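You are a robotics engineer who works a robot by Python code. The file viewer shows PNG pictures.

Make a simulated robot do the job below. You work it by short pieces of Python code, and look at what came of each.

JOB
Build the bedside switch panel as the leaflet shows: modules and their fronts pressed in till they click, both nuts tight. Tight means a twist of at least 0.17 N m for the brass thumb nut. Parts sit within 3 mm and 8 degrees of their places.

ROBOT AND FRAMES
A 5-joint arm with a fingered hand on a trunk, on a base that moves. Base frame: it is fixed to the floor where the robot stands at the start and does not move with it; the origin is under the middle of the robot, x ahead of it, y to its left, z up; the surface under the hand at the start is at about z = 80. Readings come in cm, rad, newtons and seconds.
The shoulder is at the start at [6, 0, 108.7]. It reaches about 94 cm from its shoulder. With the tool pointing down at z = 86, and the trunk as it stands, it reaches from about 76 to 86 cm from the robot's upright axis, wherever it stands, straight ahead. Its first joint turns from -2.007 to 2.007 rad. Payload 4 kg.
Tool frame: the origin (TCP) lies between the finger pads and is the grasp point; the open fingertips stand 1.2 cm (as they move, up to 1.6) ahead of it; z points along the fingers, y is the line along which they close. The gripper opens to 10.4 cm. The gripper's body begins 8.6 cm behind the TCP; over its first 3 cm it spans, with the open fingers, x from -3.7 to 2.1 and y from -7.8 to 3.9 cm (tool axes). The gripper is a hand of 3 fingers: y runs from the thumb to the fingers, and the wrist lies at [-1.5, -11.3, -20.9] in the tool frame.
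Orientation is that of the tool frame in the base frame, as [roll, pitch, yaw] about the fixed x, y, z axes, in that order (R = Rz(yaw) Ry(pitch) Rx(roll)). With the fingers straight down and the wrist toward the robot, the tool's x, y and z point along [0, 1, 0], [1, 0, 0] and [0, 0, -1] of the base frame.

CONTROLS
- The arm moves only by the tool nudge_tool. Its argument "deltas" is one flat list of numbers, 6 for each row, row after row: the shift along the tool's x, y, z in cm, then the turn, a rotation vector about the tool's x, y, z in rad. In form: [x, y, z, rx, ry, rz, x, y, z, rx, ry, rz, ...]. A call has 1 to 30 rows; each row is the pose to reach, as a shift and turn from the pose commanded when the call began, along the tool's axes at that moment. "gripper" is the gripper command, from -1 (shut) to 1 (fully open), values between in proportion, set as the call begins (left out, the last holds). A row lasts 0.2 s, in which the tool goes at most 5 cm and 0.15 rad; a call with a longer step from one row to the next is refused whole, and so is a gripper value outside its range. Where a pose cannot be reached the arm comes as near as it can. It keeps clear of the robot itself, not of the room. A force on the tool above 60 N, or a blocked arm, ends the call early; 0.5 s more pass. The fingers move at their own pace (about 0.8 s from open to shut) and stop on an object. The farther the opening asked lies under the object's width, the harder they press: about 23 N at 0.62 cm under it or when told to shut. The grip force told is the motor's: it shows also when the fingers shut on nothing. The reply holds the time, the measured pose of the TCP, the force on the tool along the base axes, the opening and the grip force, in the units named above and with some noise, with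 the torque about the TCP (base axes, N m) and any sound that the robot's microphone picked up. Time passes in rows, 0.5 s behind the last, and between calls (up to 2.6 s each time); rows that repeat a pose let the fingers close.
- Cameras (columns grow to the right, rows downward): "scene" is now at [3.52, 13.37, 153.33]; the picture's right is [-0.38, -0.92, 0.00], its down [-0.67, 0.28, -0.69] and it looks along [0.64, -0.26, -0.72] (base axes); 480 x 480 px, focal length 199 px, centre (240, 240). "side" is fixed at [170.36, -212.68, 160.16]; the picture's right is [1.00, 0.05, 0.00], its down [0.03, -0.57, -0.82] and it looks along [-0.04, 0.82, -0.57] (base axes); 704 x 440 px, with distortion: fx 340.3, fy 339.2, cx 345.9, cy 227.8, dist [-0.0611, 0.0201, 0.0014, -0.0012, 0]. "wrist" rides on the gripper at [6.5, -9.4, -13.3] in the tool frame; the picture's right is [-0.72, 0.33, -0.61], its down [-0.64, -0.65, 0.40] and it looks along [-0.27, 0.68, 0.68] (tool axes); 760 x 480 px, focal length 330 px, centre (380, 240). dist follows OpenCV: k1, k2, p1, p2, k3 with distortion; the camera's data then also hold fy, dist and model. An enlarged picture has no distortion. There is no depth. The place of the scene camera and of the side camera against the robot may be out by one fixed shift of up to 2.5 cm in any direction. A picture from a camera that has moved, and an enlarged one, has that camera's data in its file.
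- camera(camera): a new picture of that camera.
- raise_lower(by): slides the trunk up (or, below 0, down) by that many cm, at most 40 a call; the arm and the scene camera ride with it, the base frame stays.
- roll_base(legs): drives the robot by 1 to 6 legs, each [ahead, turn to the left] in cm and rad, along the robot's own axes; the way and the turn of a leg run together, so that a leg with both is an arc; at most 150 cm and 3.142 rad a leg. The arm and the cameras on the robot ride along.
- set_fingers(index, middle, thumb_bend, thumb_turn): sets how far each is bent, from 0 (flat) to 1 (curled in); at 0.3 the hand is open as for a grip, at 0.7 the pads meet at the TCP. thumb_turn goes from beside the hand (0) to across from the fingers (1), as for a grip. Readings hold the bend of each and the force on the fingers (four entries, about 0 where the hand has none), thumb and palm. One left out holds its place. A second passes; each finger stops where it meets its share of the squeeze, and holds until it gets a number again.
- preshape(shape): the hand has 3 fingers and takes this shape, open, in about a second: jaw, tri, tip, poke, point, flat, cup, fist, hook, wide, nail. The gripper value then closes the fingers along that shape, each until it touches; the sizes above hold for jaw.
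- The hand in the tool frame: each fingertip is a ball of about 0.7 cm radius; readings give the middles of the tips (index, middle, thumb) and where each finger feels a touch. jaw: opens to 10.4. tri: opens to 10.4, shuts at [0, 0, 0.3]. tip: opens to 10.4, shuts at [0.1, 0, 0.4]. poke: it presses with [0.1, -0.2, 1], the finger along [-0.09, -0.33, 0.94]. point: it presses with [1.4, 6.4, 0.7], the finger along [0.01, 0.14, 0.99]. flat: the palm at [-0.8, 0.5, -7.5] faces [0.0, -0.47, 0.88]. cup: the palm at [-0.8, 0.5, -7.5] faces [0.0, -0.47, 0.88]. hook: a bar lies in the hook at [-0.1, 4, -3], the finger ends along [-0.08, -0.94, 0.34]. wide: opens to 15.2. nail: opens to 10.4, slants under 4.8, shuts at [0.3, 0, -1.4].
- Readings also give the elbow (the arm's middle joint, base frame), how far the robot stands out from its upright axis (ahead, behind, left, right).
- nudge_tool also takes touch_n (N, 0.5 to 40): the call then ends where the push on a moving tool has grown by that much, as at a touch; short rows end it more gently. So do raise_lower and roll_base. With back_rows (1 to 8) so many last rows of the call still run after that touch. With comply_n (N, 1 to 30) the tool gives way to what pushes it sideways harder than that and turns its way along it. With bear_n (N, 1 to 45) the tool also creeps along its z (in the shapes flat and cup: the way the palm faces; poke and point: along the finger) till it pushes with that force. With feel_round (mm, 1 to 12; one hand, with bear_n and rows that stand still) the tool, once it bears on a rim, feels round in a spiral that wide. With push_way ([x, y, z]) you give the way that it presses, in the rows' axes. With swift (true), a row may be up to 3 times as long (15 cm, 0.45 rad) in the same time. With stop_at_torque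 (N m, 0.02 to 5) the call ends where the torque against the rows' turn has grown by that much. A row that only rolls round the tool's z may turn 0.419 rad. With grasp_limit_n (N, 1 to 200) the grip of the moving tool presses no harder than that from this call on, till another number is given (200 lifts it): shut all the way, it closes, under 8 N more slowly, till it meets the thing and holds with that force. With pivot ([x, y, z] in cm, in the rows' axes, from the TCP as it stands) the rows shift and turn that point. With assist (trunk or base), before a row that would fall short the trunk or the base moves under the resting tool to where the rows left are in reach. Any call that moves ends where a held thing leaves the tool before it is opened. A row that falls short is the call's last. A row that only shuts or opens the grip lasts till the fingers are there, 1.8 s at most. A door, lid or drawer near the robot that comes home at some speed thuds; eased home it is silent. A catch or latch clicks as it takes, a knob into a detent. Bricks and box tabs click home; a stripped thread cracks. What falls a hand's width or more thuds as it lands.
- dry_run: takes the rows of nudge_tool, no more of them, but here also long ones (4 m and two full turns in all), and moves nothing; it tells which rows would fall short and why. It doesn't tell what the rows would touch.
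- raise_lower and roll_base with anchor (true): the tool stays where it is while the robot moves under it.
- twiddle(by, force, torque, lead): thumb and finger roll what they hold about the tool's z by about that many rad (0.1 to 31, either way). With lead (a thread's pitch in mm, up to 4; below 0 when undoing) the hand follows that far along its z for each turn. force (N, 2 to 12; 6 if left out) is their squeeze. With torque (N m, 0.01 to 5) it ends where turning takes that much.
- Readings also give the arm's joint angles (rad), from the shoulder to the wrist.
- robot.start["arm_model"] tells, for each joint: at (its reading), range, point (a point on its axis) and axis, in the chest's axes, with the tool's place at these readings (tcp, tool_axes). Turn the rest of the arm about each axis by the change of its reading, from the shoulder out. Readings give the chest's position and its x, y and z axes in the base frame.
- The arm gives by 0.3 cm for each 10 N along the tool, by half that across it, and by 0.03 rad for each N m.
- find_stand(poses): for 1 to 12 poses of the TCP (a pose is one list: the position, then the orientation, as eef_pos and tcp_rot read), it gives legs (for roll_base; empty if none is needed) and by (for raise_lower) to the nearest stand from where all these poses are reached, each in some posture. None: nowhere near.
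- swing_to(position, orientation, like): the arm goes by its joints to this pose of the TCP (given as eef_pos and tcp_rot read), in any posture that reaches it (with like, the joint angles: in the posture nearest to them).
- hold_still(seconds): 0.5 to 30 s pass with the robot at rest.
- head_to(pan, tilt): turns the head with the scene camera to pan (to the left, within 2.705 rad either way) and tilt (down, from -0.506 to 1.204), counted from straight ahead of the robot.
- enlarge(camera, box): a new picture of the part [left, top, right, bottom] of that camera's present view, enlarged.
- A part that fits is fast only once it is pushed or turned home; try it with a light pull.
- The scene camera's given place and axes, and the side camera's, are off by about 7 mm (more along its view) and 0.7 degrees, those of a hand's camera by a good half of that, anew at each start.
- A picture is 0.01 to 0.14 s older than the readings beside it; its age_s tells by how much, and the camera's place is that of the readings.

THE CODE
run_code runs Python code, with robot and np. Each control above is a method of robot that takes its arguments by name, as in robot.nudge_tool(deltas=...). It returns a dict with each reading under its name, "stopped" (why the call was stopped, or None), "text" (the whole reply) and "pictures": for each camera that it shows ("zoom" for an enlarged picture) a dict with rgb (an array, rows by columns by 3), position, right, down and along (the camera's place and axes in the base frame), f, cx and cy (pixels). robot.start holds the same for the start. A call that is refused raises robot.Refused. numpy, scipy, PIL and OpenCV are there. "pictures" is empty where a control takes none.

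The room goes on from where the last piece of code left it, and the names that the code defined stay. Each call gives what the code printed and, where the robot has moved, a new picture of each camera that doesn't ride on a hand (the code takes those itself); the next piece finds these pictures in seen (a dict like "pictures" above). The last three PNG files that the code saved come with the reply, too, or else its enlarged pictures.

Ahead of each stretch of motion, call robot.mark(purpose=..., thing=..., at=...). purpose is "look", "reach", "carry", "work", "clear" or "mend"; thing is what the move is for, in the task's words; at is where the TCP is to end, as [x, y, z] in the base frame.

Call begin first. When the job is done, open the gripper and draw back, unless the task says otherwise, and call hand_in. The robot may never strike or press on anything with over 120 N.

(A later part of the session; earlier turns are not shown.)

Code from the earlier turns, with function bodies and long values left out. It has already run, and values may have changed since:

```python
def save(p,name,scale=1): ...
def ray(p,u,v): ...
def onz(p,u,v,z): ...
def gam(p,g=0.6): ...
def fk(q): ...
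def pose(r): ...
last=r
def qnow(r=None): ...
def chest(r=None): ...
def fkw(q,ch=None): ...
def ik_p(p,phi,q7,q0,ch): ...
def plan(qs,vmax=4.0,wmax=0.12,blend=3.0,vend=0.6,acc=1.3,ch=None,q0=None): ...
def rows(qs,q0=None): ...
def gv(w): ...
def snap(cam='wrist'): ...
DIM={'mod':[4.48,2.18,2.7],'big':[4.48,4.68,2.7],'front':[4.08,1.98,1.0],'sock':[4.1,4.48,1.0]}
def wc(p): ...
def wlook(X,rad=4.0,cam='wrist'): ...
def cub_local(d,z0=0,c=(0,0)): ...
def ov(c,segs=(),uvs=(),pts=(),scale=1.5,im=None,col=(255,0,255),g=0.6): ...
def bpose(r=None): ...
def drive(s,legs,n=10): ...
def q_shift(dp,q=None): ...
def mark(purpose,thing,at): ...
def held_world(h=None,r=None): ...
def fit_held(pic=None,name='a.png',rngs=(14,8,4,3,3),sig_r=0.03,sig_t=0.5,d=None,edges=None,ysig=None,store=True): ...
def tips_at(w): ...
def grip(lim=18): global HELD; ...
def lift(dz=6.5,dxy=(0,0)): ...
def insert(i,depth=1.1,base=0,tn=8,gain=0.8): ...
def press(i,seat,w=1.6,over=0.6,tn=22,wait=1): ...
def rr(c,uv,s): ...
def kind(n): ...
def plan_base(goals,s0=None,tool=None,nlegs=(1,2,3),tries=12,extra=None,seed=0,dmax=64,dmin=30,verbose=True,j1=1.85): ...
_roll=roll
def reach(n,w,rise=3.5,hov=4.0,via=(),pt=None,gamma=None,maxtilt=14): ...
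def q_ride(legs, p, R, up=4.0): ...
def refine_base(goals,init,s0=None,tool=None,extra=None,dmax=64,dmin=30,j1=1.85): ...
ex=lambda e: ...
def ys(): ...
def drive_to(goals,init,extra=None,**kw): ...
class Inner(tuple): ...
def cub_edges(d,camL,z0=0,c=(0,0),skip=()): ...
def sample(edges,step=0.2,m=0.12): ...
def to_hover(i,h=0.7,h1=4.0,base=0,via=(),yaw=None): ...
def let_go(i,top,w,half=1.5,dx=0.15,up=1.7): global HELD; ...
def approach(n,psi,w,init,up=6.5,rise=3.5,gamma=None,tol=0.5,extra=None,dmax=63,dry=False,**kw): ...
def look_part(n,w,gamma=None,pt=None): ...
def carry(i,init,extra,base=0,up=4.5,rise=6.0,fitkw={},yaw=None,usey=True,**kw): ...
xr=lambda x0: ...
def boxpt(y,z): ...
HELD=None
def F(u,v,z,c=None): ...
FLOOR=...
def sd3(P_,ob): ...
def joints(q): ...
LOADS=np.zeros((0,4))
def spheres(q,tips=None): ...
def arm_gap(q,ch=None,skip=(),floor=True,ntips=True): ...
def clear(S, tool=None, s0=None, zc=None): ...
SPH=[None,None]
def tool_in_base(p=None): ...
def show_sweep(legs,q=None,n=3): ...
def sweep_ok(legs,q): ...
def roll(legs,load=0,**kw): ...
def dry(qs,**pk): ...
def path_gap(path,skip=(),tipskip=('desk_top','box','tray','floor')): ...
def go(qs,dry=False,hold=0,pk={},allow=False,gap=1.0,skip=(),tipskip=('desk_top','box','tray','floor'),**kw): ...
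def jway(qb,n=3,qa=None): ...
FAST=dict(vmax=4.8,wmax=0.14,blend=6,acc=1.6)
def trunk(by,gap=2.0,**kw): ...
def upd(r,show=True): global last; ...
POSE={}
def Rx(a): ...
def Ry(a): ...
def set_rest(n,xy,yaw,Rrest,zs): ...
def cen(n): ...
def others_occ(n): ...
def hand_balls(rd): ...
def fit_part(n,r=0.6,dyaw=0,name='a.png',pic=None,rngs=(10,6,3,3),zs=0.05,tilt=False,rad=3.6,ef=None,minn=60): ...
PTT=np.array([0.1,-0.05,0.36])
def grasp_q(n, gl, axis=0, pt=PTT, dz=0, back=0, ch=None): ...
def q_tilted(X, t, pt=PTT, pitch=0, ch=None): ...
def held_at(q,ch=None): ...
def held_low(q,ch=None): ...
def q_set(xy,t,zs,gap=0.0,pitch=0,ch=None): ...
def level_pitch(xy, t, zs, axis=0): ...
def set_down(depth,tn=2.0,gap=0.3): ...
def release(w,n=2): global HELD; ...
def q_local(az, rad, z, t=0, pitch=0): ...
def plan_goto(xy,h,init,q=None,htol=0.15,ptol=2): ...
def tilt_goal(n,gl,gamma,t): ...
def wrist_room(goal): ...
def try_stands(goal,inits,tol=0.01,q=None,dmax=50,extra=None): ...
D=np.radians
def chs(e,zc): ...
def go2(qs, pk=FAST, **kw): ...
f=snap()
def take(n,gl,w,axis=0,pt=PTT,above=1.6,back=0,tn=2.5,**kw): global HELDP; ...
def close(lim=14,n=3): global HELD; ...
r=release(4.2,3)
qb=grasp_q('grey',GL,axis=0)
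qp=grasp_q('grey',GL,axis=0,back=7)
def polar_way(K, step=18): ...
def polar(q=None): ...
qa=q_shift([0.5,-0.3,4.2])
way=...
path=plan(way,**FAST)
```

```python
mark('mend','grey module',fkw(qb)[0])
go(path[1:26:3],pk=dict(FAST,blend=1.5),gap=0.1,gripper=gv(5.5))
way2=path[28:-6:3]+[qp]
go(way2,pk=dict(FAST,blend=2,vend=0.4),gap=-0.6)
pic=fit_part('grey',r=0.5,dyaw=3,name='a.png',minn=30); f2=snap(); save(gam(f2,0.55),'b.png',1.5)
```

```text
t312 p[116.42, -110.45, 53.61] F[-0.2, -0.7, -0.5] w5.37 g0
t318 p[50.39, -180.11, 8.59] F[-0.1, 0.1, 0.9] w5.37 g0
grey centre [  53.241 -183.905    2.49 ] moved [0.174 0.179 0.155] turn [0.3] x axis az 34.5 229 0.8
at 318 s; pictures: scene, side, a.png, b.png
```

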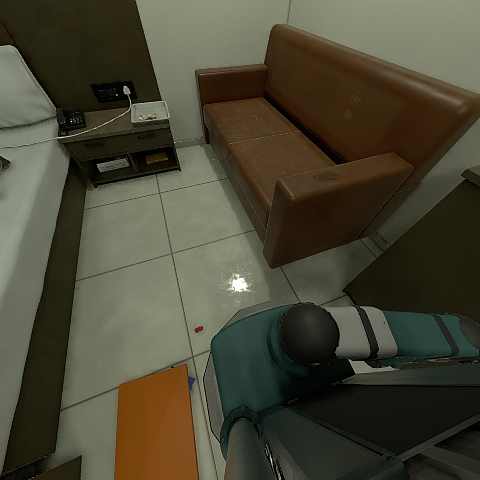

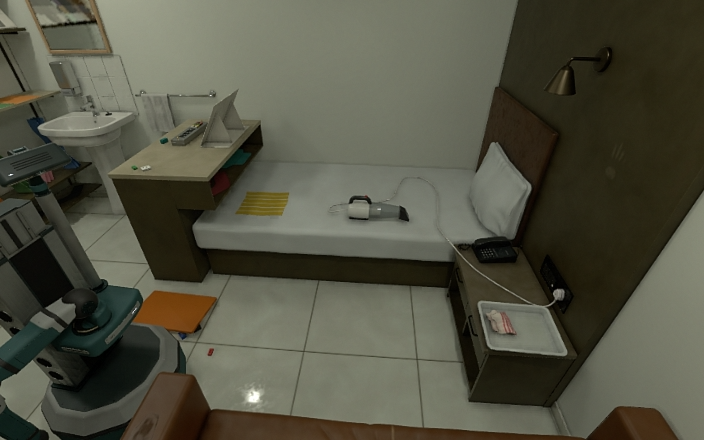

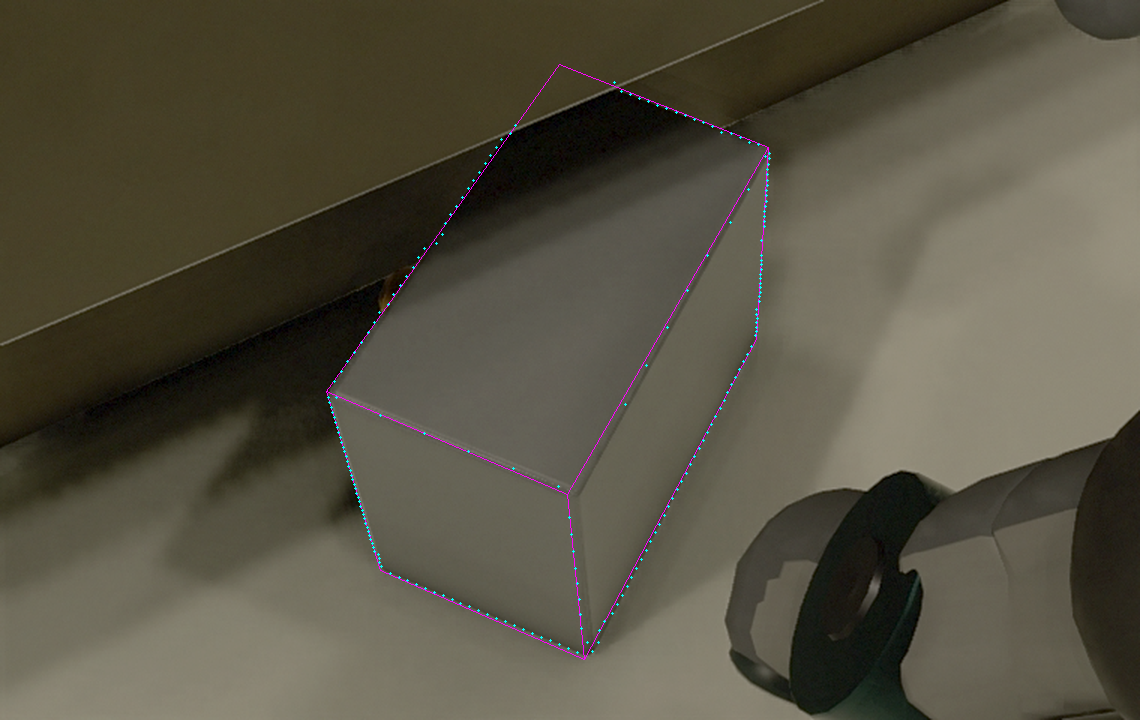

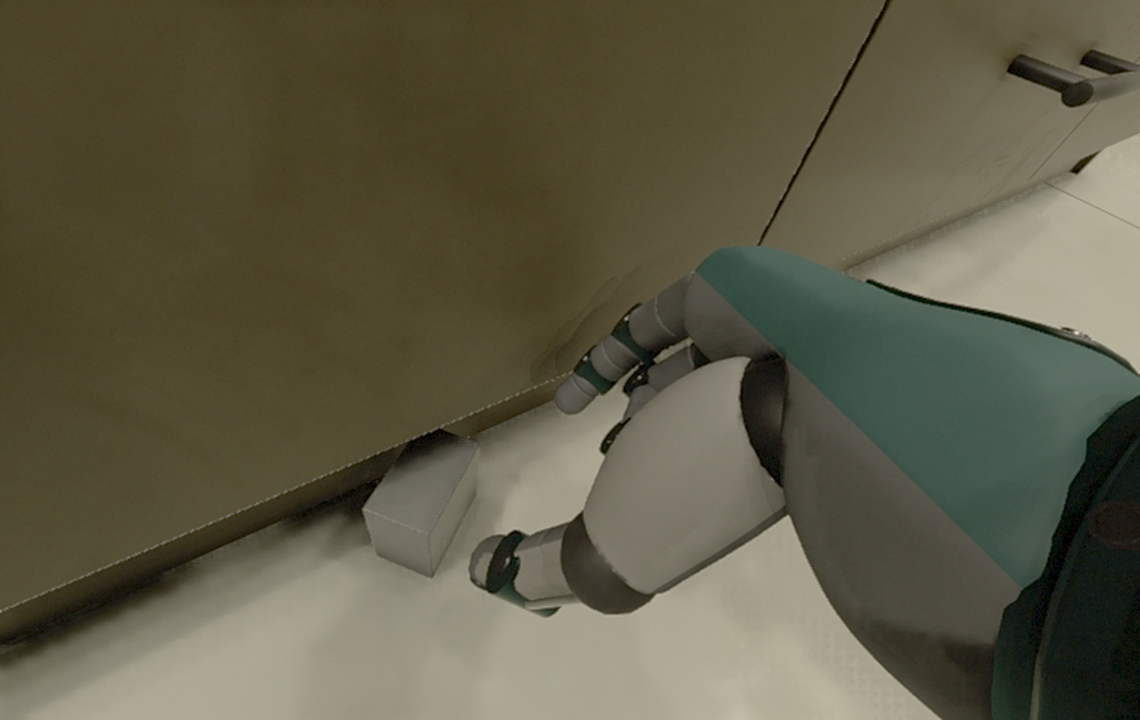

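```python
DIM['big']=[4.48,4.68,2.8]; c0=cen('grey'); R0=POSE['grey'][0]; POSE['grey']=(R0,np.r_[c0[:2],2.34]-R0[:,2]*1.4)
fit_part('grey',r=0.3,dyaw=1.5,name='a.png',minn=30,pic=pic)
c2=wc(f2); e1=onz(c2,0,610/1.5,7.1); e2=onz(c2,555/1.5,377/1.5,7.1); print(e1,e2)
p,R=pose(f2['read'])
def on_tool_x(u,v,x):
    o,d=ray(c2,u/1.5,v/1.5); o=R.T@(o-p); d=R.T@d; return o+d*(x-o[0])/d[0]
J=[on_tool_x(570,398,0.0),on_tool_x(595,376,0.15),on_tool_x(636,340,0.3)]; print(np.round(J,2),last['fingertips'])
ed=(e2-e1)/np.linalg.norm(e2-e1); nrm=np.array([ed[1],-ed[0],0]); nrm*=np.sign(nrm[1])
for GL in ([0,0,0.6],[0,0.5,0.6],[0,-0.5,0.6],[0,0,0.9],[0,1.0,0.5]):
    qb=grasp_q('grey',GL,axis=0); pb,Rb=fkw(qb); o=[]
    for j in list(np.linspace(J[0],J[1],3))+list(np.linspace(J[1],J[2],4))[1:]+[np.array([0.8,2.5,-8.5])]:
        X=pb+Rb@j; a_=(X-e1)@nrm; b_=7.1-X[2]; o.append(np.hypot(max(a_,0),max(b_,0)) if (a_>0 or b_>0) else -1)
    print(GL,np.round(o,2),pb.round(1))
```

```text
grey centre [  53.205 -184.003    2.295] moved [-0.064 -0.057 -0.045] turn [0.9] x axis az 35.4 235 0.91
[  64.766 -184.604    7.1  ] [  46.884 -184.193    7.1  ]
[[-0.    3.57  0.59]
 [ 0.15  3.85 -0.99]
 [ 0.3   4.41 -3.18]] [[-0.01, 3.45, 0.37], [-0.79, -0.44, -4.78], [-0.03, -3.57, 0.32]]
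[0, 0, 0.6] [5.05 4.35 3.64 3.   2.37 1.73 2.87] [  52.5 -183.2    2.5]
[0, 0.5, 0.6] [4.55 3.85 3.14 2.5  1.87 1.23 2.87] [  52.5 -183.2    3. ]
[0, -0.5, 0.6] [5.55 4.85 4.14 3.5  2.87 2.23 2.87] [  52.5 -183.2    2. ]
[0, 0, 0.9] [5.05 4.35 3.65 3.01 2.37 1.74 2.66] [  52.7 -183.4    2.5]
[0, 1.0, 0.5] [4.05 3.35 2.64 2.   1.36 0.72 2.93] [  52.5 -183.1    3.5]
at 318 s; pictures: a.png
```

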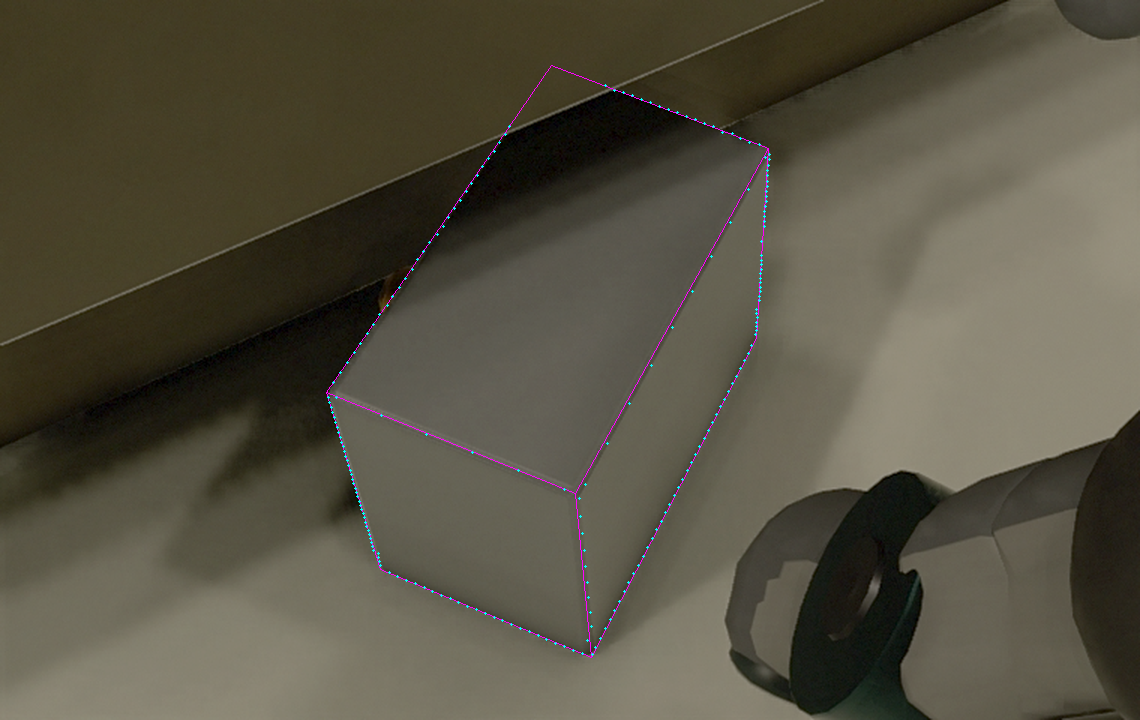

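```python
GL=[0,-0.1,0.65]
qb=grasp_q('grey',GL,axis=0); qm_=grasp_q('grey',GL,axis=0,back=3.5); pb,Rb=fkw(qb)
F_=np.vstack([np.linspace(J[0],J[1],3),np.linspace(J[1],J[2],4),np.linspace(J[2],[0.8,2.8,-8.5],10)]); m=9
for q in plan([qm_,qb],vmax=0.4):
    pp,RR=fkw(q); X=F_@RR.T+pp; a_=(X-e1)@nrm; b_=7.1-X[:,2]; m=min(m,np.hypot(np.maximum(a_,0),np.maximum(b_,0)).min())
print('least distance of the finger axis to the door',m,dry([qm_,qb]))
assert m>1.05
r=go([qm_,qb],gripper=gv(5.3),pk=dict(vmax=1.0,vend=0.2,acc=0.3,blend=1.0),touch_n=2.0,gap=-1,skip=('chest','plinth')); print(r['fingertips'],pose(r)[0]-pb)
HELDP=dict(n='grey',R=Rb.T@POSE['grey'][0],t=Rb.T@(POSE['grey'][1]-pb))
if not r['stopped']: close(14)
save(gam(wlook(cen('grey'),7),0.55),'a.png')
```

```text
least distance of the finger axis to the door 0.5181442955056479 every row is in reach
Traceback (most recent call last):
  File "code129", line 7, in <module>
    assert m>1.05
           ^^^^^^
AssertionError
at 318 s; pictures: scene, side
```

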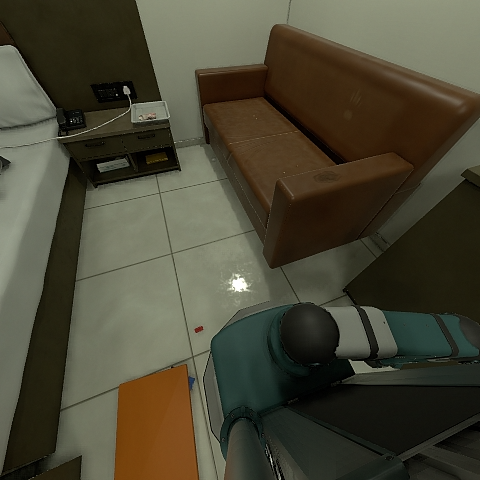

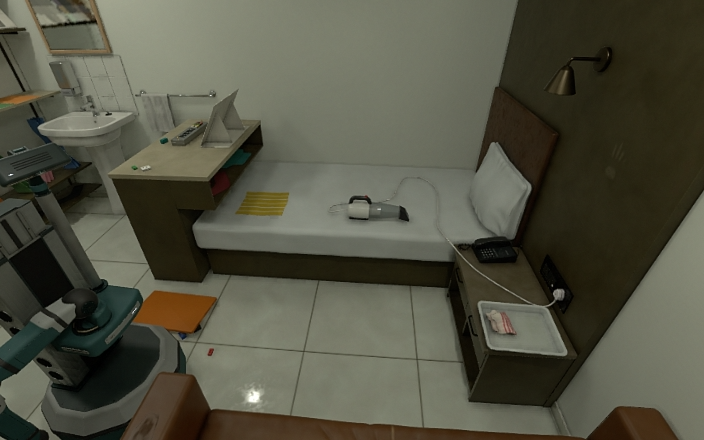

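```python
def door_gap(qs):
    m=9
    for q in plan(qs,vmax=0.3):
        pp,RR=fkw(q); X=F_@RR.T+pp; a_=(X-e1)@nrm; b_=7.1-X[:,2]; m=min(m,np.hypot(np.maximum(a_,0),np.maximum(b_,0)).min())
    return round(m,2)
for GL in ([0,-0.1,0.65],[0,-0.4,0.6],[0,-0.7,0.6]):
    qb=grasp_q('grey',GL,axis=0)
    for off,dz in ((1.5,1.5),(2.2,1.2),(2.2,2.0)):
        qm_=grasp_q('grey',np.array(GL)-[0,0,off],axis=0,dz=dz); print(GL,off,dz,door_gap([qm_,qb]),dry([qm_,qb])[:60])
```

```text
[0, -0.1, 0.65] 1.5 1.5 0.73 every row is in reach
[0, -0.1, 0.65] 2.2 1.2 0.73 every row is in reach
[0, -0.1, 0.65] 2.2 2.0 0.73 every row is in reach
[0, -0.4, 0.6] 1.5 1.5 0.91 every row is in reach
[0, -0.4, 0.6] 2.2 1.2 0.91 every row is in reach
[0, -0.4, 0.6] 2.2 2.0 0.91 every row is in reach
[0, -0.7, 0.6] 1.5 1.5 1.05 every row is in reach
[0, -0.7, 0.6] 2.2 1.2 1.1 every row is in reach
[0, -0.7, 0.6] 2.2 2.0 1.09 every row is in reach
at 318 s; pictures: scene, side
```

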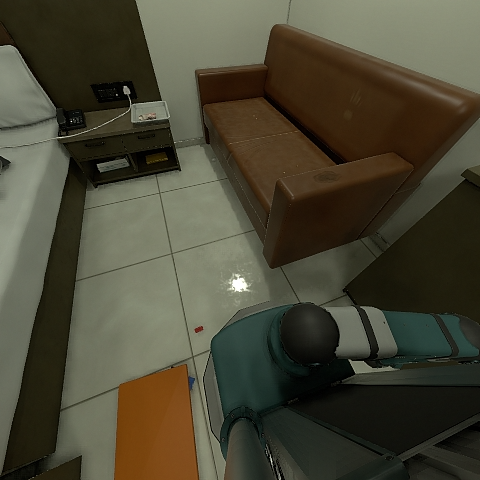

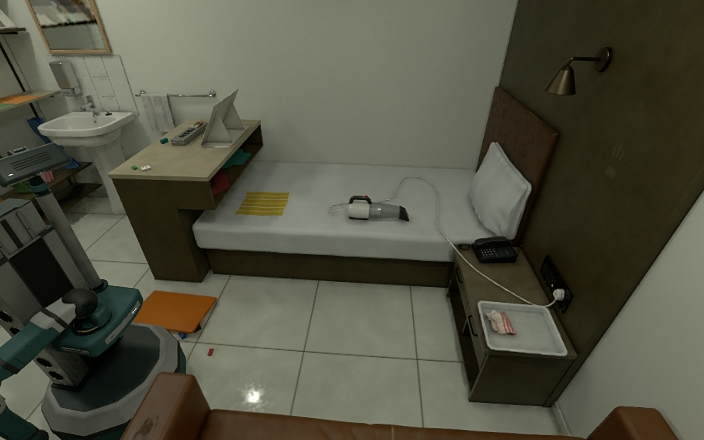

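```python
GL=np.array([0.2,-0.5,0.6]); qb=grasp_q('grey',GL,axis=0); qm_=grasp_q('grey',GL-[0,0,2.0],axis=0,dz=1.4); pb,Rb=fkw(qb); print(door_gap([qm_,qb]))
assert door_gap([qm_,qb])>1.02
r=go([qm_,qb],gripper=gv(5.4),pk=dict(vmax=1.0,vend=0.2,acc=0.3,blend=1.0),touch_n=2.0,gap=-1,skip=('chest','plinth')); print(r['fingertips'],pose(r)[0]-pb)
HELDP=dict(n='grey',R=Rb.T@POSE['grey'][0],t=Rb.T@(POSE['grey'][1]-pb))
if not r['stopped']: close(14)
save(gam(wlook(cen('grey'),7),0.55),'a.png')
```

```text
1.07
t321 p[52.61, -182.98, 1.87] F[-0.3, 1.0, -0.7] w5.41 g0 touch: [[1.38, 4.15, -5.32], None, None]
[[0.0, 3.37, 0.39], [-0.79, -0.44, -4.78], [0.02, -3.41, 0.34]] [-0.091  0.055 -0.171]
t323 p[52.59, -183.0, 1.88] F[-0.15, 0.22, -0.11] w4.05 g14 touch: [[0.03, 2.23, 0.48], None, [0.01, -2.28, 0.22]]
   forces [12.9, 0.1, 0.0, 0.0, 12.8, 0.0] [[-0.02, 2.61, 0.37], [-0.86, -0.45, -5.59], [0.02, -2.8, 0.34]]
at 323 s; pictures: scene, side, a.png
```

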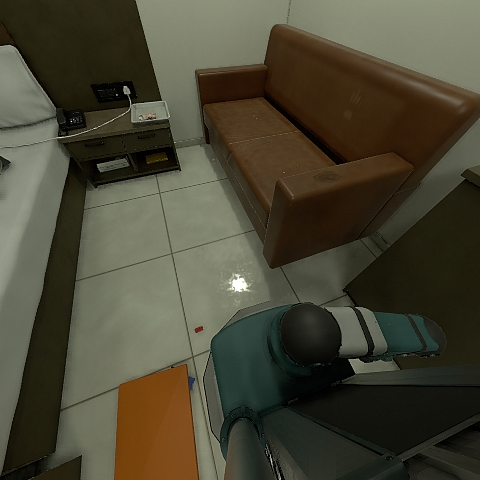

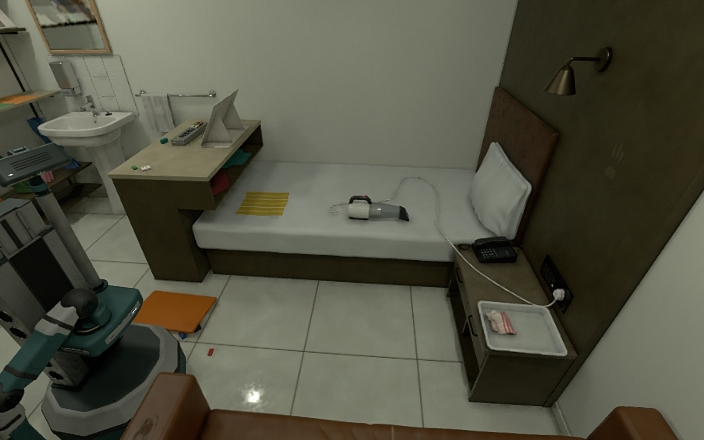

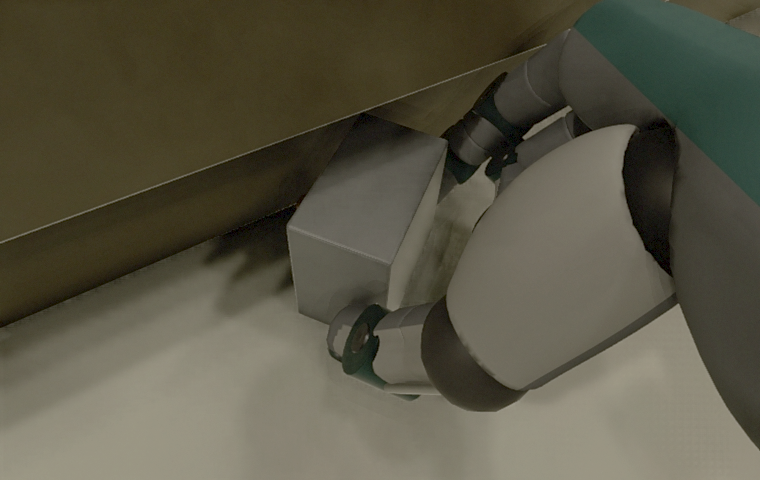

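```python
POSE.pop('grey'); FLOOR.pop('grey')
def part_door(qs):
    m=9; C=np.vstack([cub_local(DIM['big']),[[0,0,4.0]]])
    for q in plan(qs,vmax=0.3):
        Rw,tw=held_at(q); X=C@Rw.T+tw; a_=(X-e1)@nrm; b_=7.1-X[:,2]; m=min(m,np.hypot(np.maximum(a_,0),np.maximum(b_,0)).min())
    return round(m,2)
q0=qnow(); p0=fkw(q0)[0]
def qx(dp,dpitch=0,droll=0):
    return ik_p(p0+np.array(dp,float),q0[1]+q0[2]+q0[3]+dpitch,q0[4]+droll,q0,chest())[0]
for dpi in (0,0.08,0.14):
    way=[qx([0,1.2,0.3],dpi*0.3),qx([0.5,3.4,1.0],dpi),qx([3,3.8,8],dpi),qx([9,4.5,17],dpi)]
    print(dpi,part_door(way),door_gap(way),path_gap(plan(way,vmax=1),skip=('chest','plinth')),dry(way,vmax=2,blend=1)[:150])
```

```text
0 1.34 1.37 (-1.8, 'own base', 'wrist') would fall short: row 3, 4, 5, 6, 7, 8, 9, 10, 11, 12 (row 3: the arm would meet the robot's body; short by 1.7 cm and 0.0 rad; another posture of the
0.08 1.2 1.35 (-0.4, 'own base', 'wrist') every row is in reach
0.14 1.11 1.34 (0.7, 'own base', 'wrist') every row is in reach
at 323 s; pictures: scene, side
```

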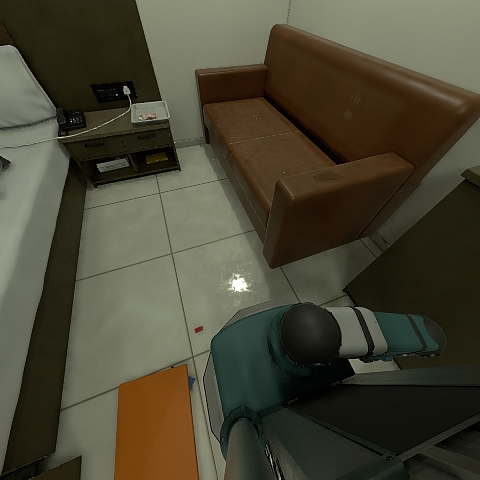

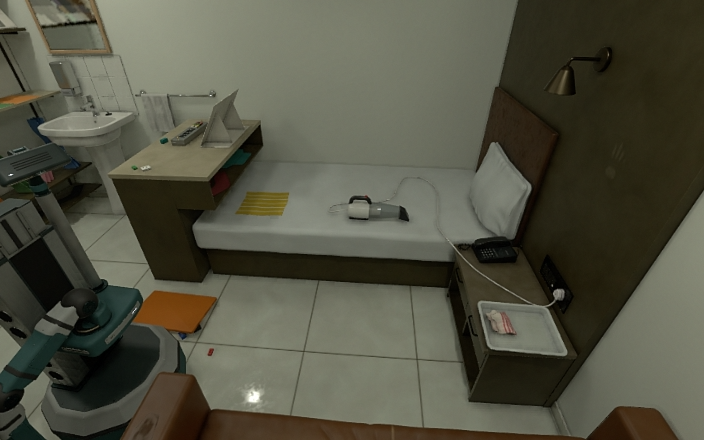

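```python
dpi=0.12; way=[qx([0,1.2,0.4],dpi*0.3),qx([0.5,3.5,1.1],dpi),qx([3,4,8],dpi),qx([9,4.7,17],dpi)]
mark('mend','grey module',[78,-44.5,83])
r=go(way,pk=dict(vmax=2.5,blend=1.0,acc=0.35,vend=1.5),gap=0.0,skip=('chest','plinth'))
pic,Rh,th=fit_held(ysig=ys(),sig_r=0.1); print(Rh.round(2))
for t in (84,88):
    for gp in (0,1,5):
        try:
            q=q_set([78,-45],D(t),80,gap=gp); p,R=fkw(q); print(t,gp,q.round(2),p.round(1),'gamma %.0f'%np.degrees(np.arctan2(R[1,1],R[0,1])),'rot %.0f'%np.degrees(np.arcsin(held_at(q)[0][2,2])),arm_gap(q,ntips=False))
        except AssertionError: print(t,gp,'no')
```

```text
t326 p[61.43, -178.25, 18.96] F[0.1, -0.6, -0.5] w3.90 g14 touch: [[0.06, 2.2, 0.33], None, [-0.08, -2.3, 0.28]]
held: grip pt [ 1.826 -0.026  0.767] change [ 0.031 -0.176 -0.108] [ 0.306 -1.647  0.063] 194 0.95
[[ 0.    0.57  0.82]
 [-1.    0.01 -0.  ]
 [-0.01 -0.82  0.57]]
84 0 [-1.48  0.83  0.94 -0.12  1.51] [ 78.2 -45.3  81.5] gamma 27 rot 49 (-1.2, 'desk_top', 'palmR')
84 1 [-1.48  0.83  0.92 -0.1   1.51] [ 78.2 -45.3  82.5] gamma 27 rot 49 (-0.2, 'desk_top', 'palmR')
84 5 [-1.48  0.83  0.81  0.01  1.51] [ 78.2 -45.3  86.5] gamma 27 rot 49 (3.8, 'desk_top', 'palmR')
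88 0 [-1.48  0.84  0.97 -0.21  1.55] [ 78.2 -45.3  81.4] gamma 27 rot 53 (-1.9, 'desk_top', 'palmR')
88 1 [-1.48  0.84  0.95 -0.19  1.55] [ 78.2 -45.3  82.4] gamma 27 rot 53 (-0.9, 'desk_top', 'palmR')
88 5 [-1.48  0.83  0.86 -0.09  1.55] [ 78.2 -45.3  86.4] gamma 27 rot 53 (3.1, 'desk_top', 'palmR')
at 326 s; pictures: scene, side, a.png
```

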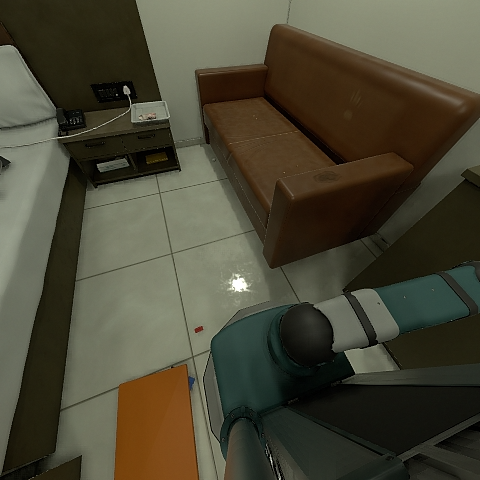

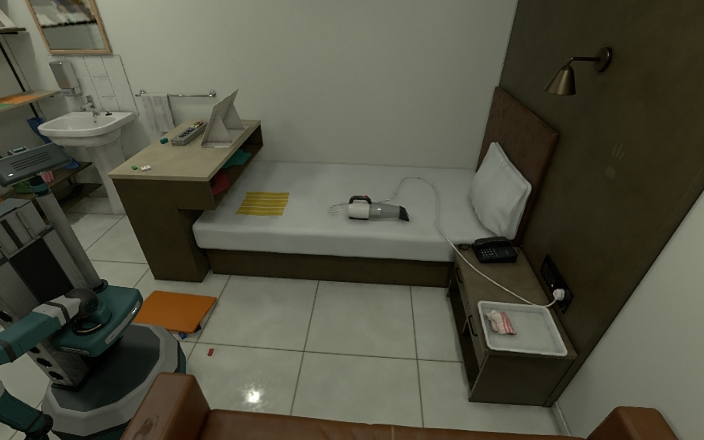

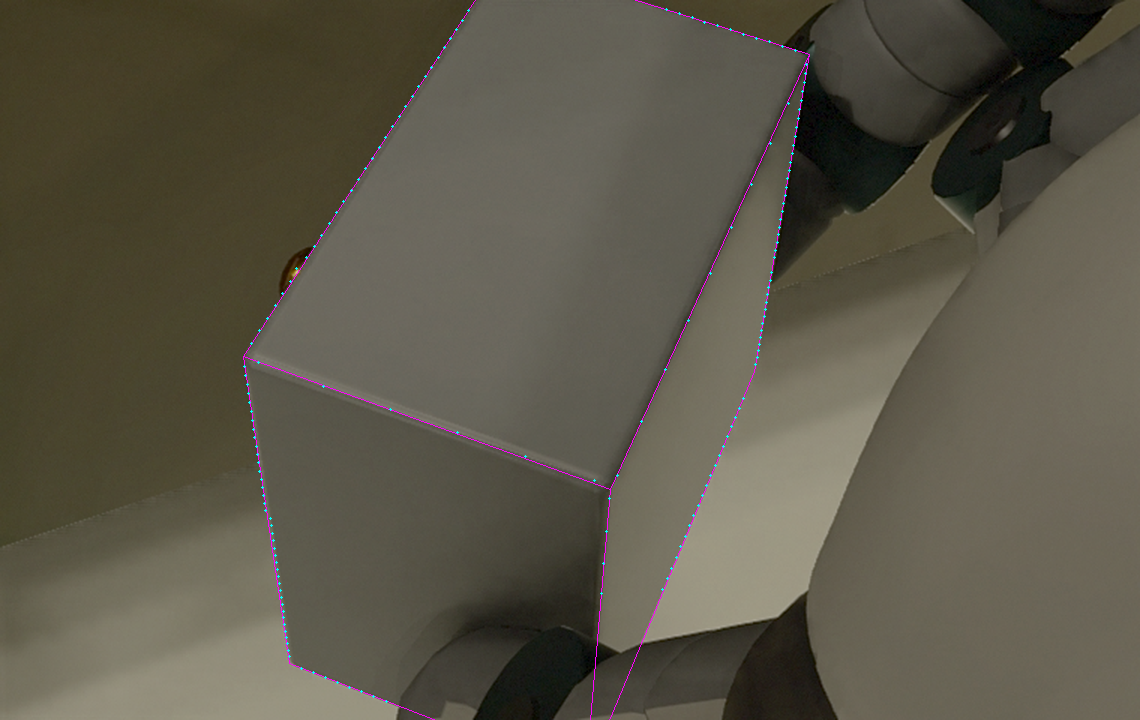

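```python
print(type(LOADS),np.shape(LOADS))
LOADS=np.array([np.r_[HELD['t']+HELD['R'][:,2]*1.6,3.3]]); SPH[1]=None
qh=q_set([78,-45],D(83),80,gap=6); ql=q_set([78,-45],D(83),80,gap=2.3)
way=polar_way([polar(),[-70,45,29,31],[-25,38,31,30],[0,45,37,36],[30,56,57,50],[62,70,84,76]])+[qh]
path=plan(way,**FAST); print(len(path),path_gap(path))
go2(way,gap=0.5)
LOADS=np.zeros((0,4)); SPH[1]=None
pic=snap(); c=dict(wc(pic)); c['rgb']=pic['rgb']
E=[np.array([x,-52.2-(x-30.8)*2.4/60.2,80]) for x in np.arange(70,92,2)]
ov(c,list(zip(E[:-1],E[1:])),pts=[np.r_[held_world()[1][:2],80]],g=1.0).save('a.png')
```

```text
<class 'numpy.ndarray'> (0, 4)
43 (2.4, 'chest', 'load')
t331 p[116.17, -114.17, 53.21] F[-0.7, 0.6, 0.0] w3.88 g14 touch: [[0.04, 2.22, 0.41], None, [-0.01, -2.27, 0.35]]
t336 p[78.08, -45.5, 87.61] F[-0.1, 0.1, -1.2] w3.86 g14 touch: [[0.04, 2.22, 0.45], None, [0.0, -2.31, 0.23]]
at 336 s; pictures: scene, side, a.png
```

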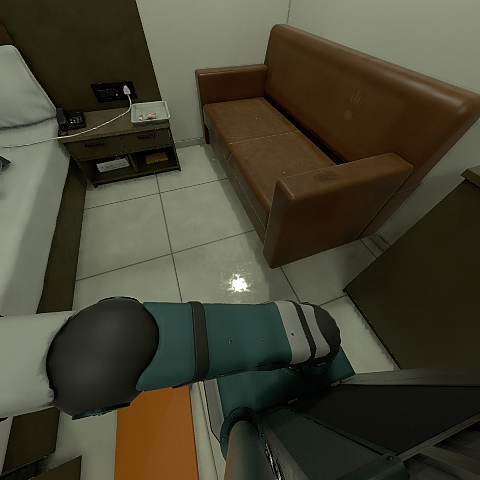

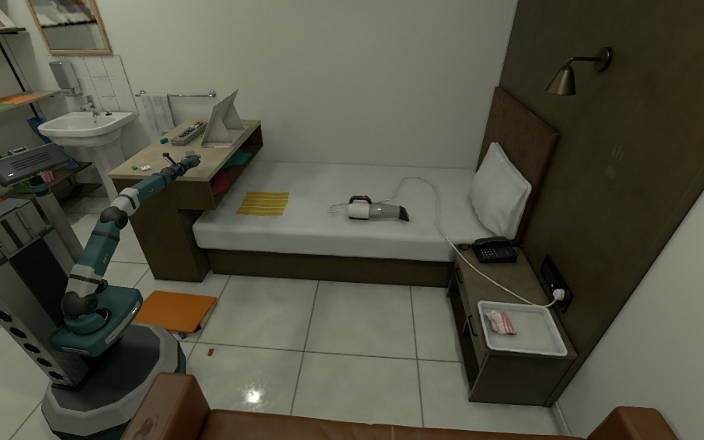

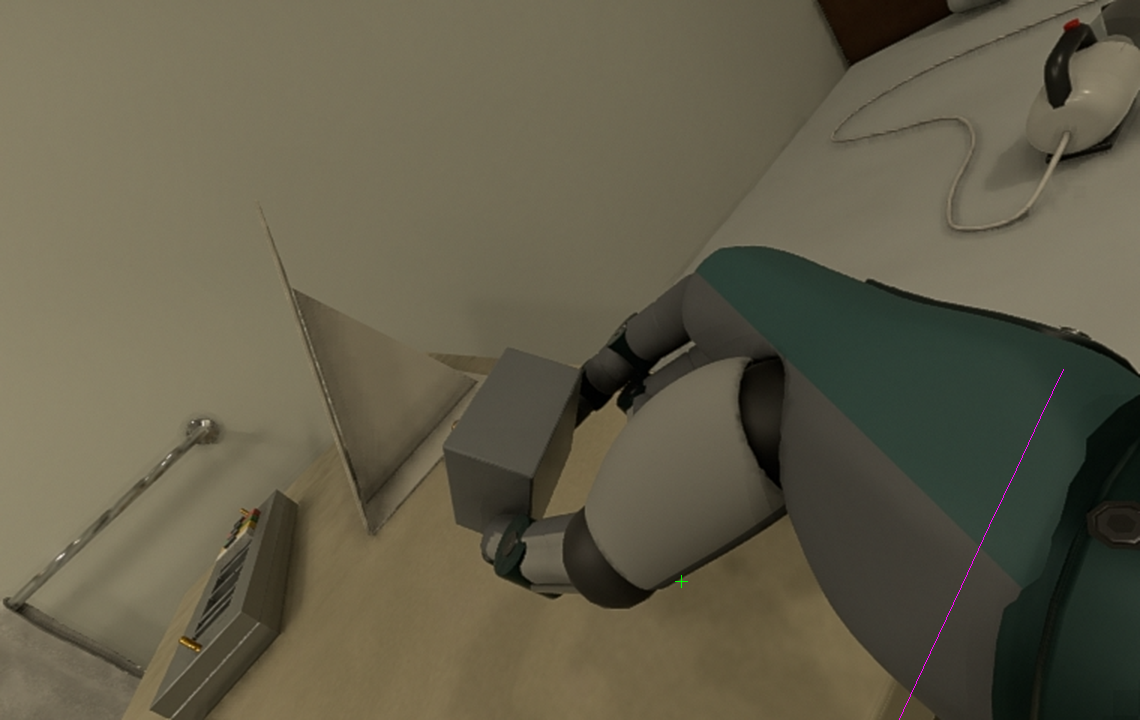

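```python
qs=q_set([78,-44.8],D(82),80,gap=2.2); qe=q_set([78,-44.8],D(82),80,gap=1.05); print(arm_gap(qe,ntips=False))
r=go([qs,qe],touch_n=1.5,gap=-0.1,pk=dict(vmax=1.5,vend=0.15,acc=0.3,blend=0.3))
print(held_low(qnow()))
r=release(6.4,3); print(r.get('heard'),r['fingertips'],r['finger forces'])
pic=wlook(np.array([78.5,-46,82]),7); save(gam(pic,0.7),'a.png'); z=wlook(np.array([78.5,-46,82]),7,'side'); save(gam(z,0.7),'b.png')
```

```text
(0.2, 'desk_top', 'palmR')
t339 p[78.28, -45.19, 82.67] F[0.4, -0.1, -0.6] w3.84 g14 touch: [[0.18, 2.08, 0.39], None, [0.03, -2.32, 0.29]]
81.08966901337413
t340 p[78.28, -45.19, 82.69] F[0.01, 0.05, -0.07] w6.49 g0
None [[-0.01, 3.87, 0.34], [-0.82, -0.31, -4.65], [0.01, -3.96, 0.28]] [0.0, 0.1, 0.1, 0.1, 0.0, 0.1]
at 340 s; pictures: scene, side, a.png, b.png
```

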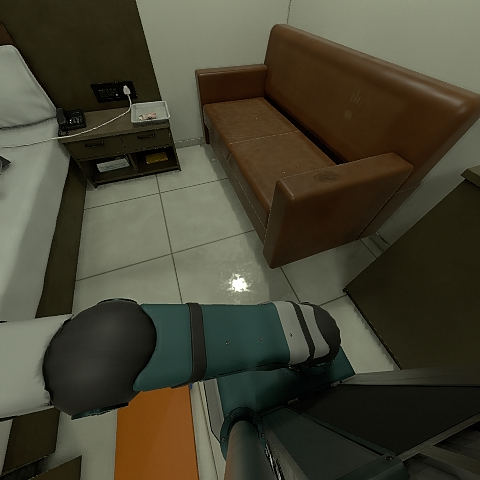

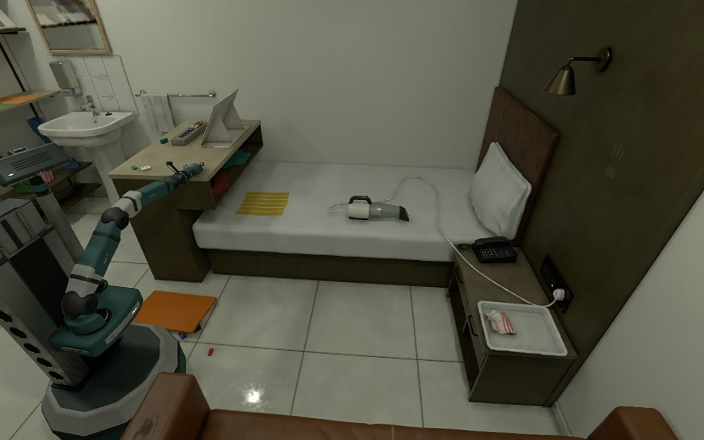

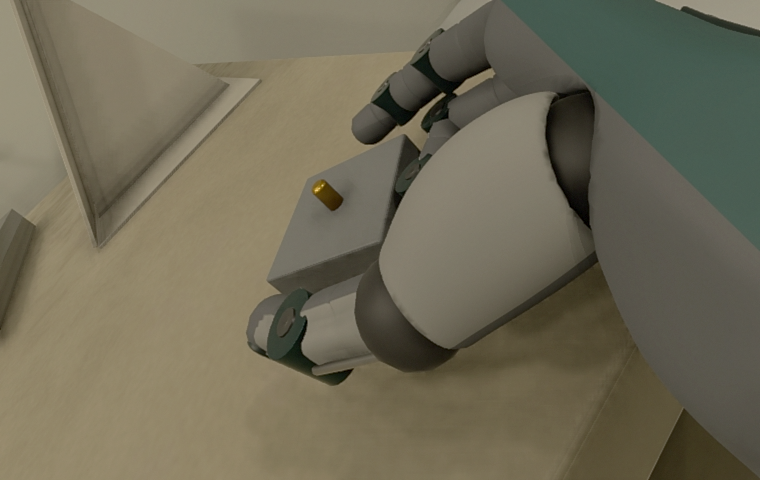

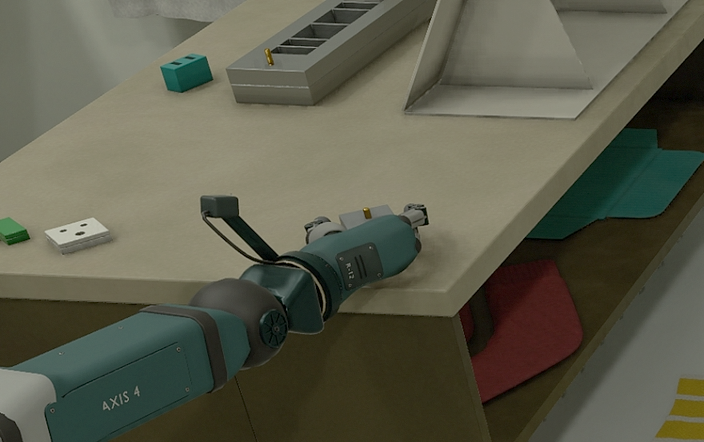

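```python
set_rest('grey',(78.8,-46.3),D(27),np.eye(3),80)
z=wlook(np.array([92.6,-106.8,0.5]),8,'side'); save(gam(z,0.7),'a.png',1.5)
z2=wlook(np.array([60,-82,1]),32,'side'); save(gam(z2,0.7),'b.png',1.5)
```

```text
at 340 s; pictures: a.png, b.png
```

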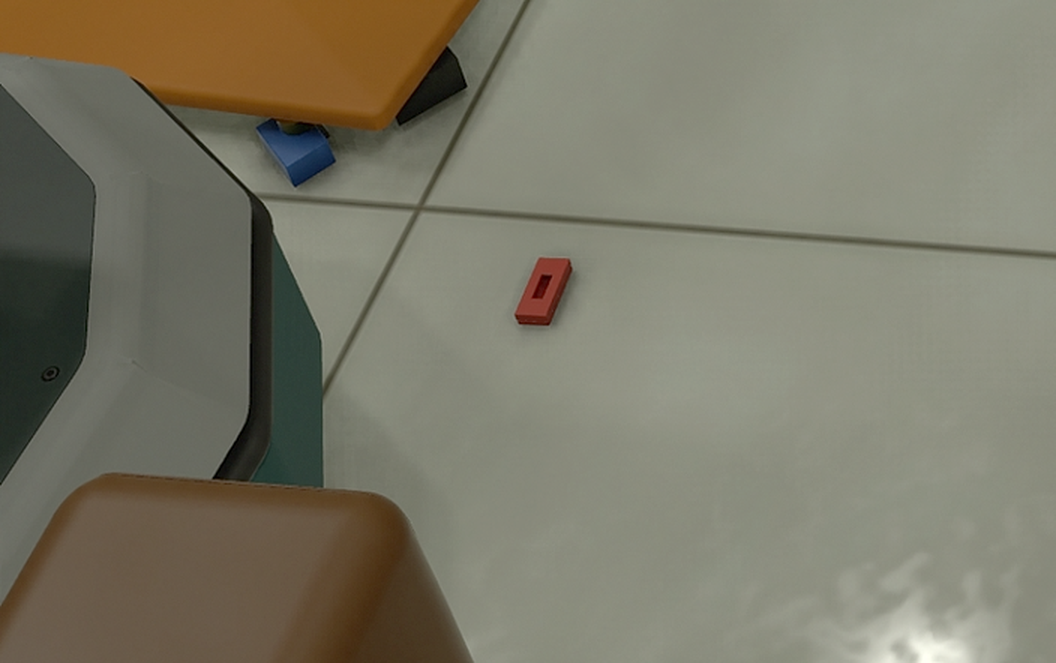

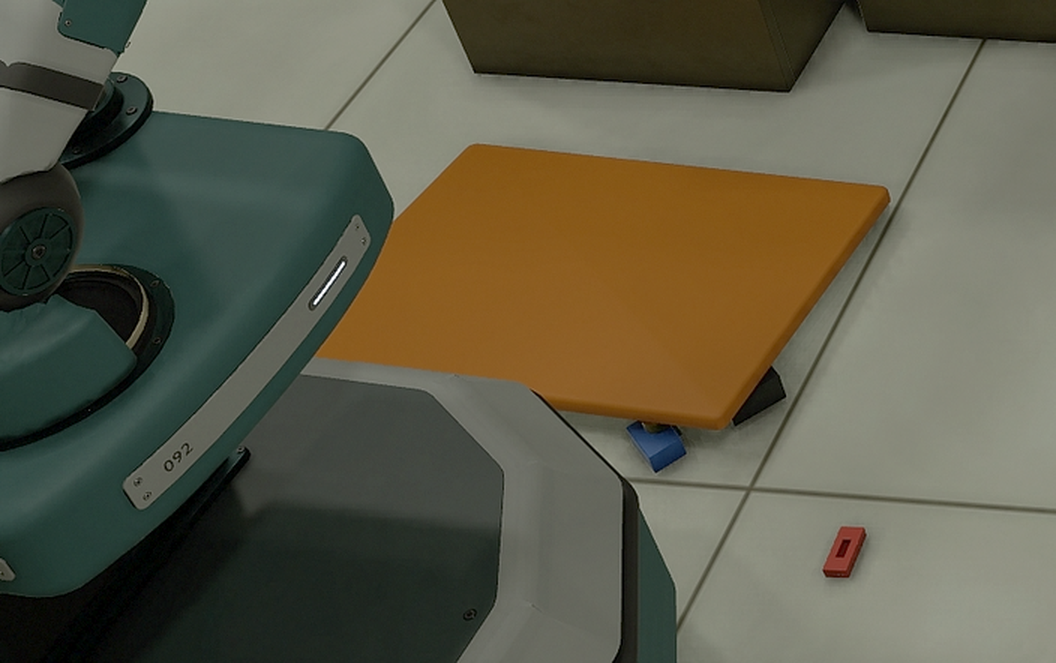

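```python
p,R=pose(last); zt=R[:,2]*[1,1,0]
mark('clear','grey module',p-zt*4+[0,0,6])
qa=q_shift(-zt*1.6+[0,0,0.8]); qa2=q_shift(-zt*4+[0,0,6])
qr=q_local(D(8),50,36,t=0,pitch=D(-25))
way=[qa,qa2]+polar_way([polar(qa2),[58,66,78,60],[30,56,54,25]])+[qr]
path=plan(way,**FAST); print(len(path),path_gap(path[1:]),dry(way,**FAST),fk(qr)[1].round(2))
legs=plan_goto([56.7,-149.5],D(84.5),[[0,1.2],[-20,0.37]],htol=0.15,ptol=0.5,q=qr); show_sweep(legs,qr,2)
```

```text
27 (3.9, 'desk_top', 'knM') every row is in reach [[-0.11  0.9   0.42]
 [ 0.99  0.1   0.05]
 [-0.    0.42 -0.91]]
legs [[0.3, 1.3002], [-18.73, 0.3169]] viol -0.003 end [  56.7 -148.8] 88
  base   60.2 -130.7   -5  tool  116.0 -128.8 (14.6, 'own base', 'palm0')
  base   60.3 -130.7   32  tool  103.6  -95.4 (14.6, 'own base', 'palm0')
  base   60.4 -130.6   69  tool   73.5  -76.3 (14.6, 'own base', 'palm0')
  base   57.9 -139.6   79  tool   62.2  -83.9 (14.6, 'own base', 'palm0')
  base   56.7 -148.8   88  tool   52.2  -93.2 (14.6, 'own base', 'palm0')
at 340 s; pictures: scene, side
```

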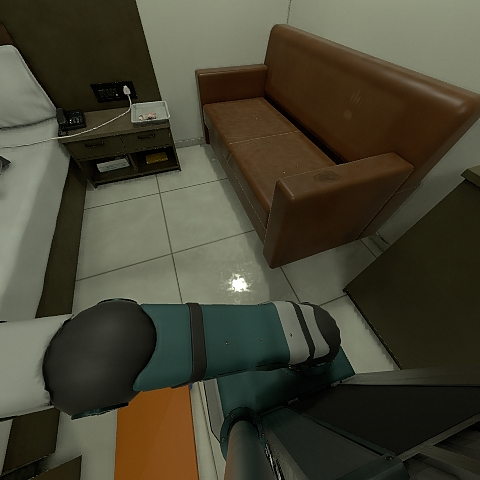

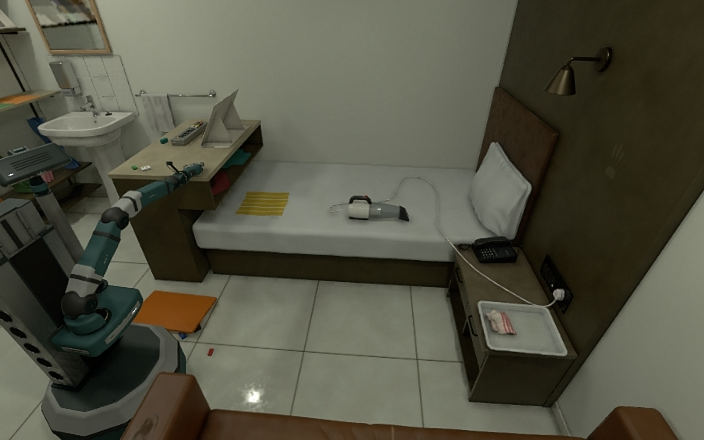

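```python
go(way,pk=dict(FAST,blend=2.5,acc=1.0),gap=0.1)
mark('mend','tray',[63,-95,2])
roll([[0,1.29],[-19.2,0.3]])
upd(robot.preshape(shape='jaw'))
r=upd(robot.head_to(pan=-0.1,tilt=1.1))
f=snap(); save(gam(f,0.7),'a.png',1.5)
z=wlook(np.array([78.8,-46.3,81.5]),8,'side'); save(gam(z,0.7),'b.png')
z2=wlook(np.array([60,-82,1]),30,'scene'); save(gam(z2,0.7),'c.png',2)
```

```text
t346 p[116.01, -128.83, 36.48] F[-0.7, -0.7, 0.0] w6.49 g0
Traceback (most recent call last):
  File "code138", line 3, in <module>
    roll([[0,1.29],[-19.2,0.3]])
    ~~~~^^^^^^^^^^^^^^^^^^^^^^^^
  File "code71", line 80, in roll
    assert sweep_ok(legs,qnow()),'sweep not clear'; assert arm_gap(qnow())[0]>1.2,arm_gap(qnow())
           ~~~~~~~~^^^^^^^^^^^^^
AssertionError: sweep not clear
at 346 s; pictures: scene, side
```

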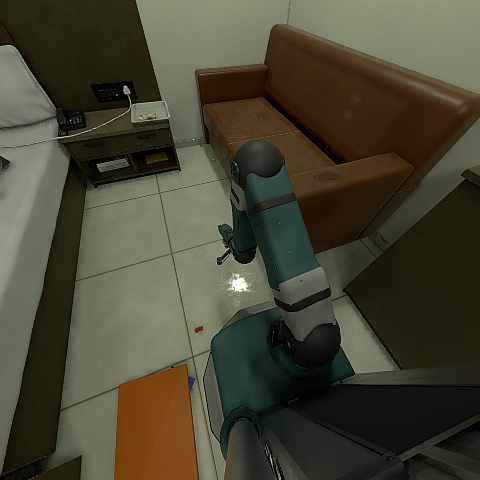

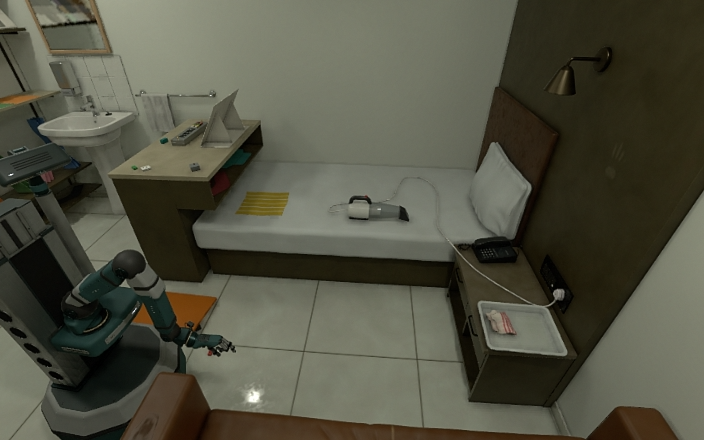

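```python
def roll(legs,load=0,slack=0.3,**kw):
    assert not last.get('stopped'),'last call was stopped'
    assert np.linalg.norm(np.array(last['contact_force'])+[0,0,load])<3.5,'hand in contact'
    SPH[1]=None; S=drive(bpose(),legs,20)[1:]; G=clear(S,qnow(),bpose()).reshape(-1,len(S)).min(1)
    assert G.min()>-slack,('sweep not clear',G.round(1)); assert arm_gap(qnow())[0]>1.2,arm_gap(qnow())
    r=_roll(legs,**kw); assert not r['stopped'],'base stopped'; assert 'heard' not in r,r['heard']; return r
roll([[0,1.29],[-19.6,0.3]],slack=1.2)
upd(robot.preshape(shape='jaw'))
r=upd(robot.head_to(pan=-0.1,tilt=1.1))
f=snap(); save(gam(f,0.7),'a.png',1.5)
z=wlook(np.array([78.8,-46.3,81.5]),8,'side'); save(gam(z,0.7),'b.png')
z2=wlook(np.array([60,-82,1]),30,'scene'); save(gam(z2,0.7),'c.png',2)
```

```text
t351 p[52.91, -93.99, 36.49] F[0.2, -0.6, 0.5] w6.49 g0
base [  55.95 -149.73] 86.2 planned [  56.05 -149.75] 86.1 read [56.0, -149.7, 1.507]
t352 p[52.89, -93.96, 36.49] F[-0.2, 0.3, 0.7] w9.44 g0
t353 p[52.89, -93.97, 36.49] F[0.5, -0.7, 0.5] w9.78 g0
at 353 s; pictures: scene, side, a.png, b.png, c.png
```

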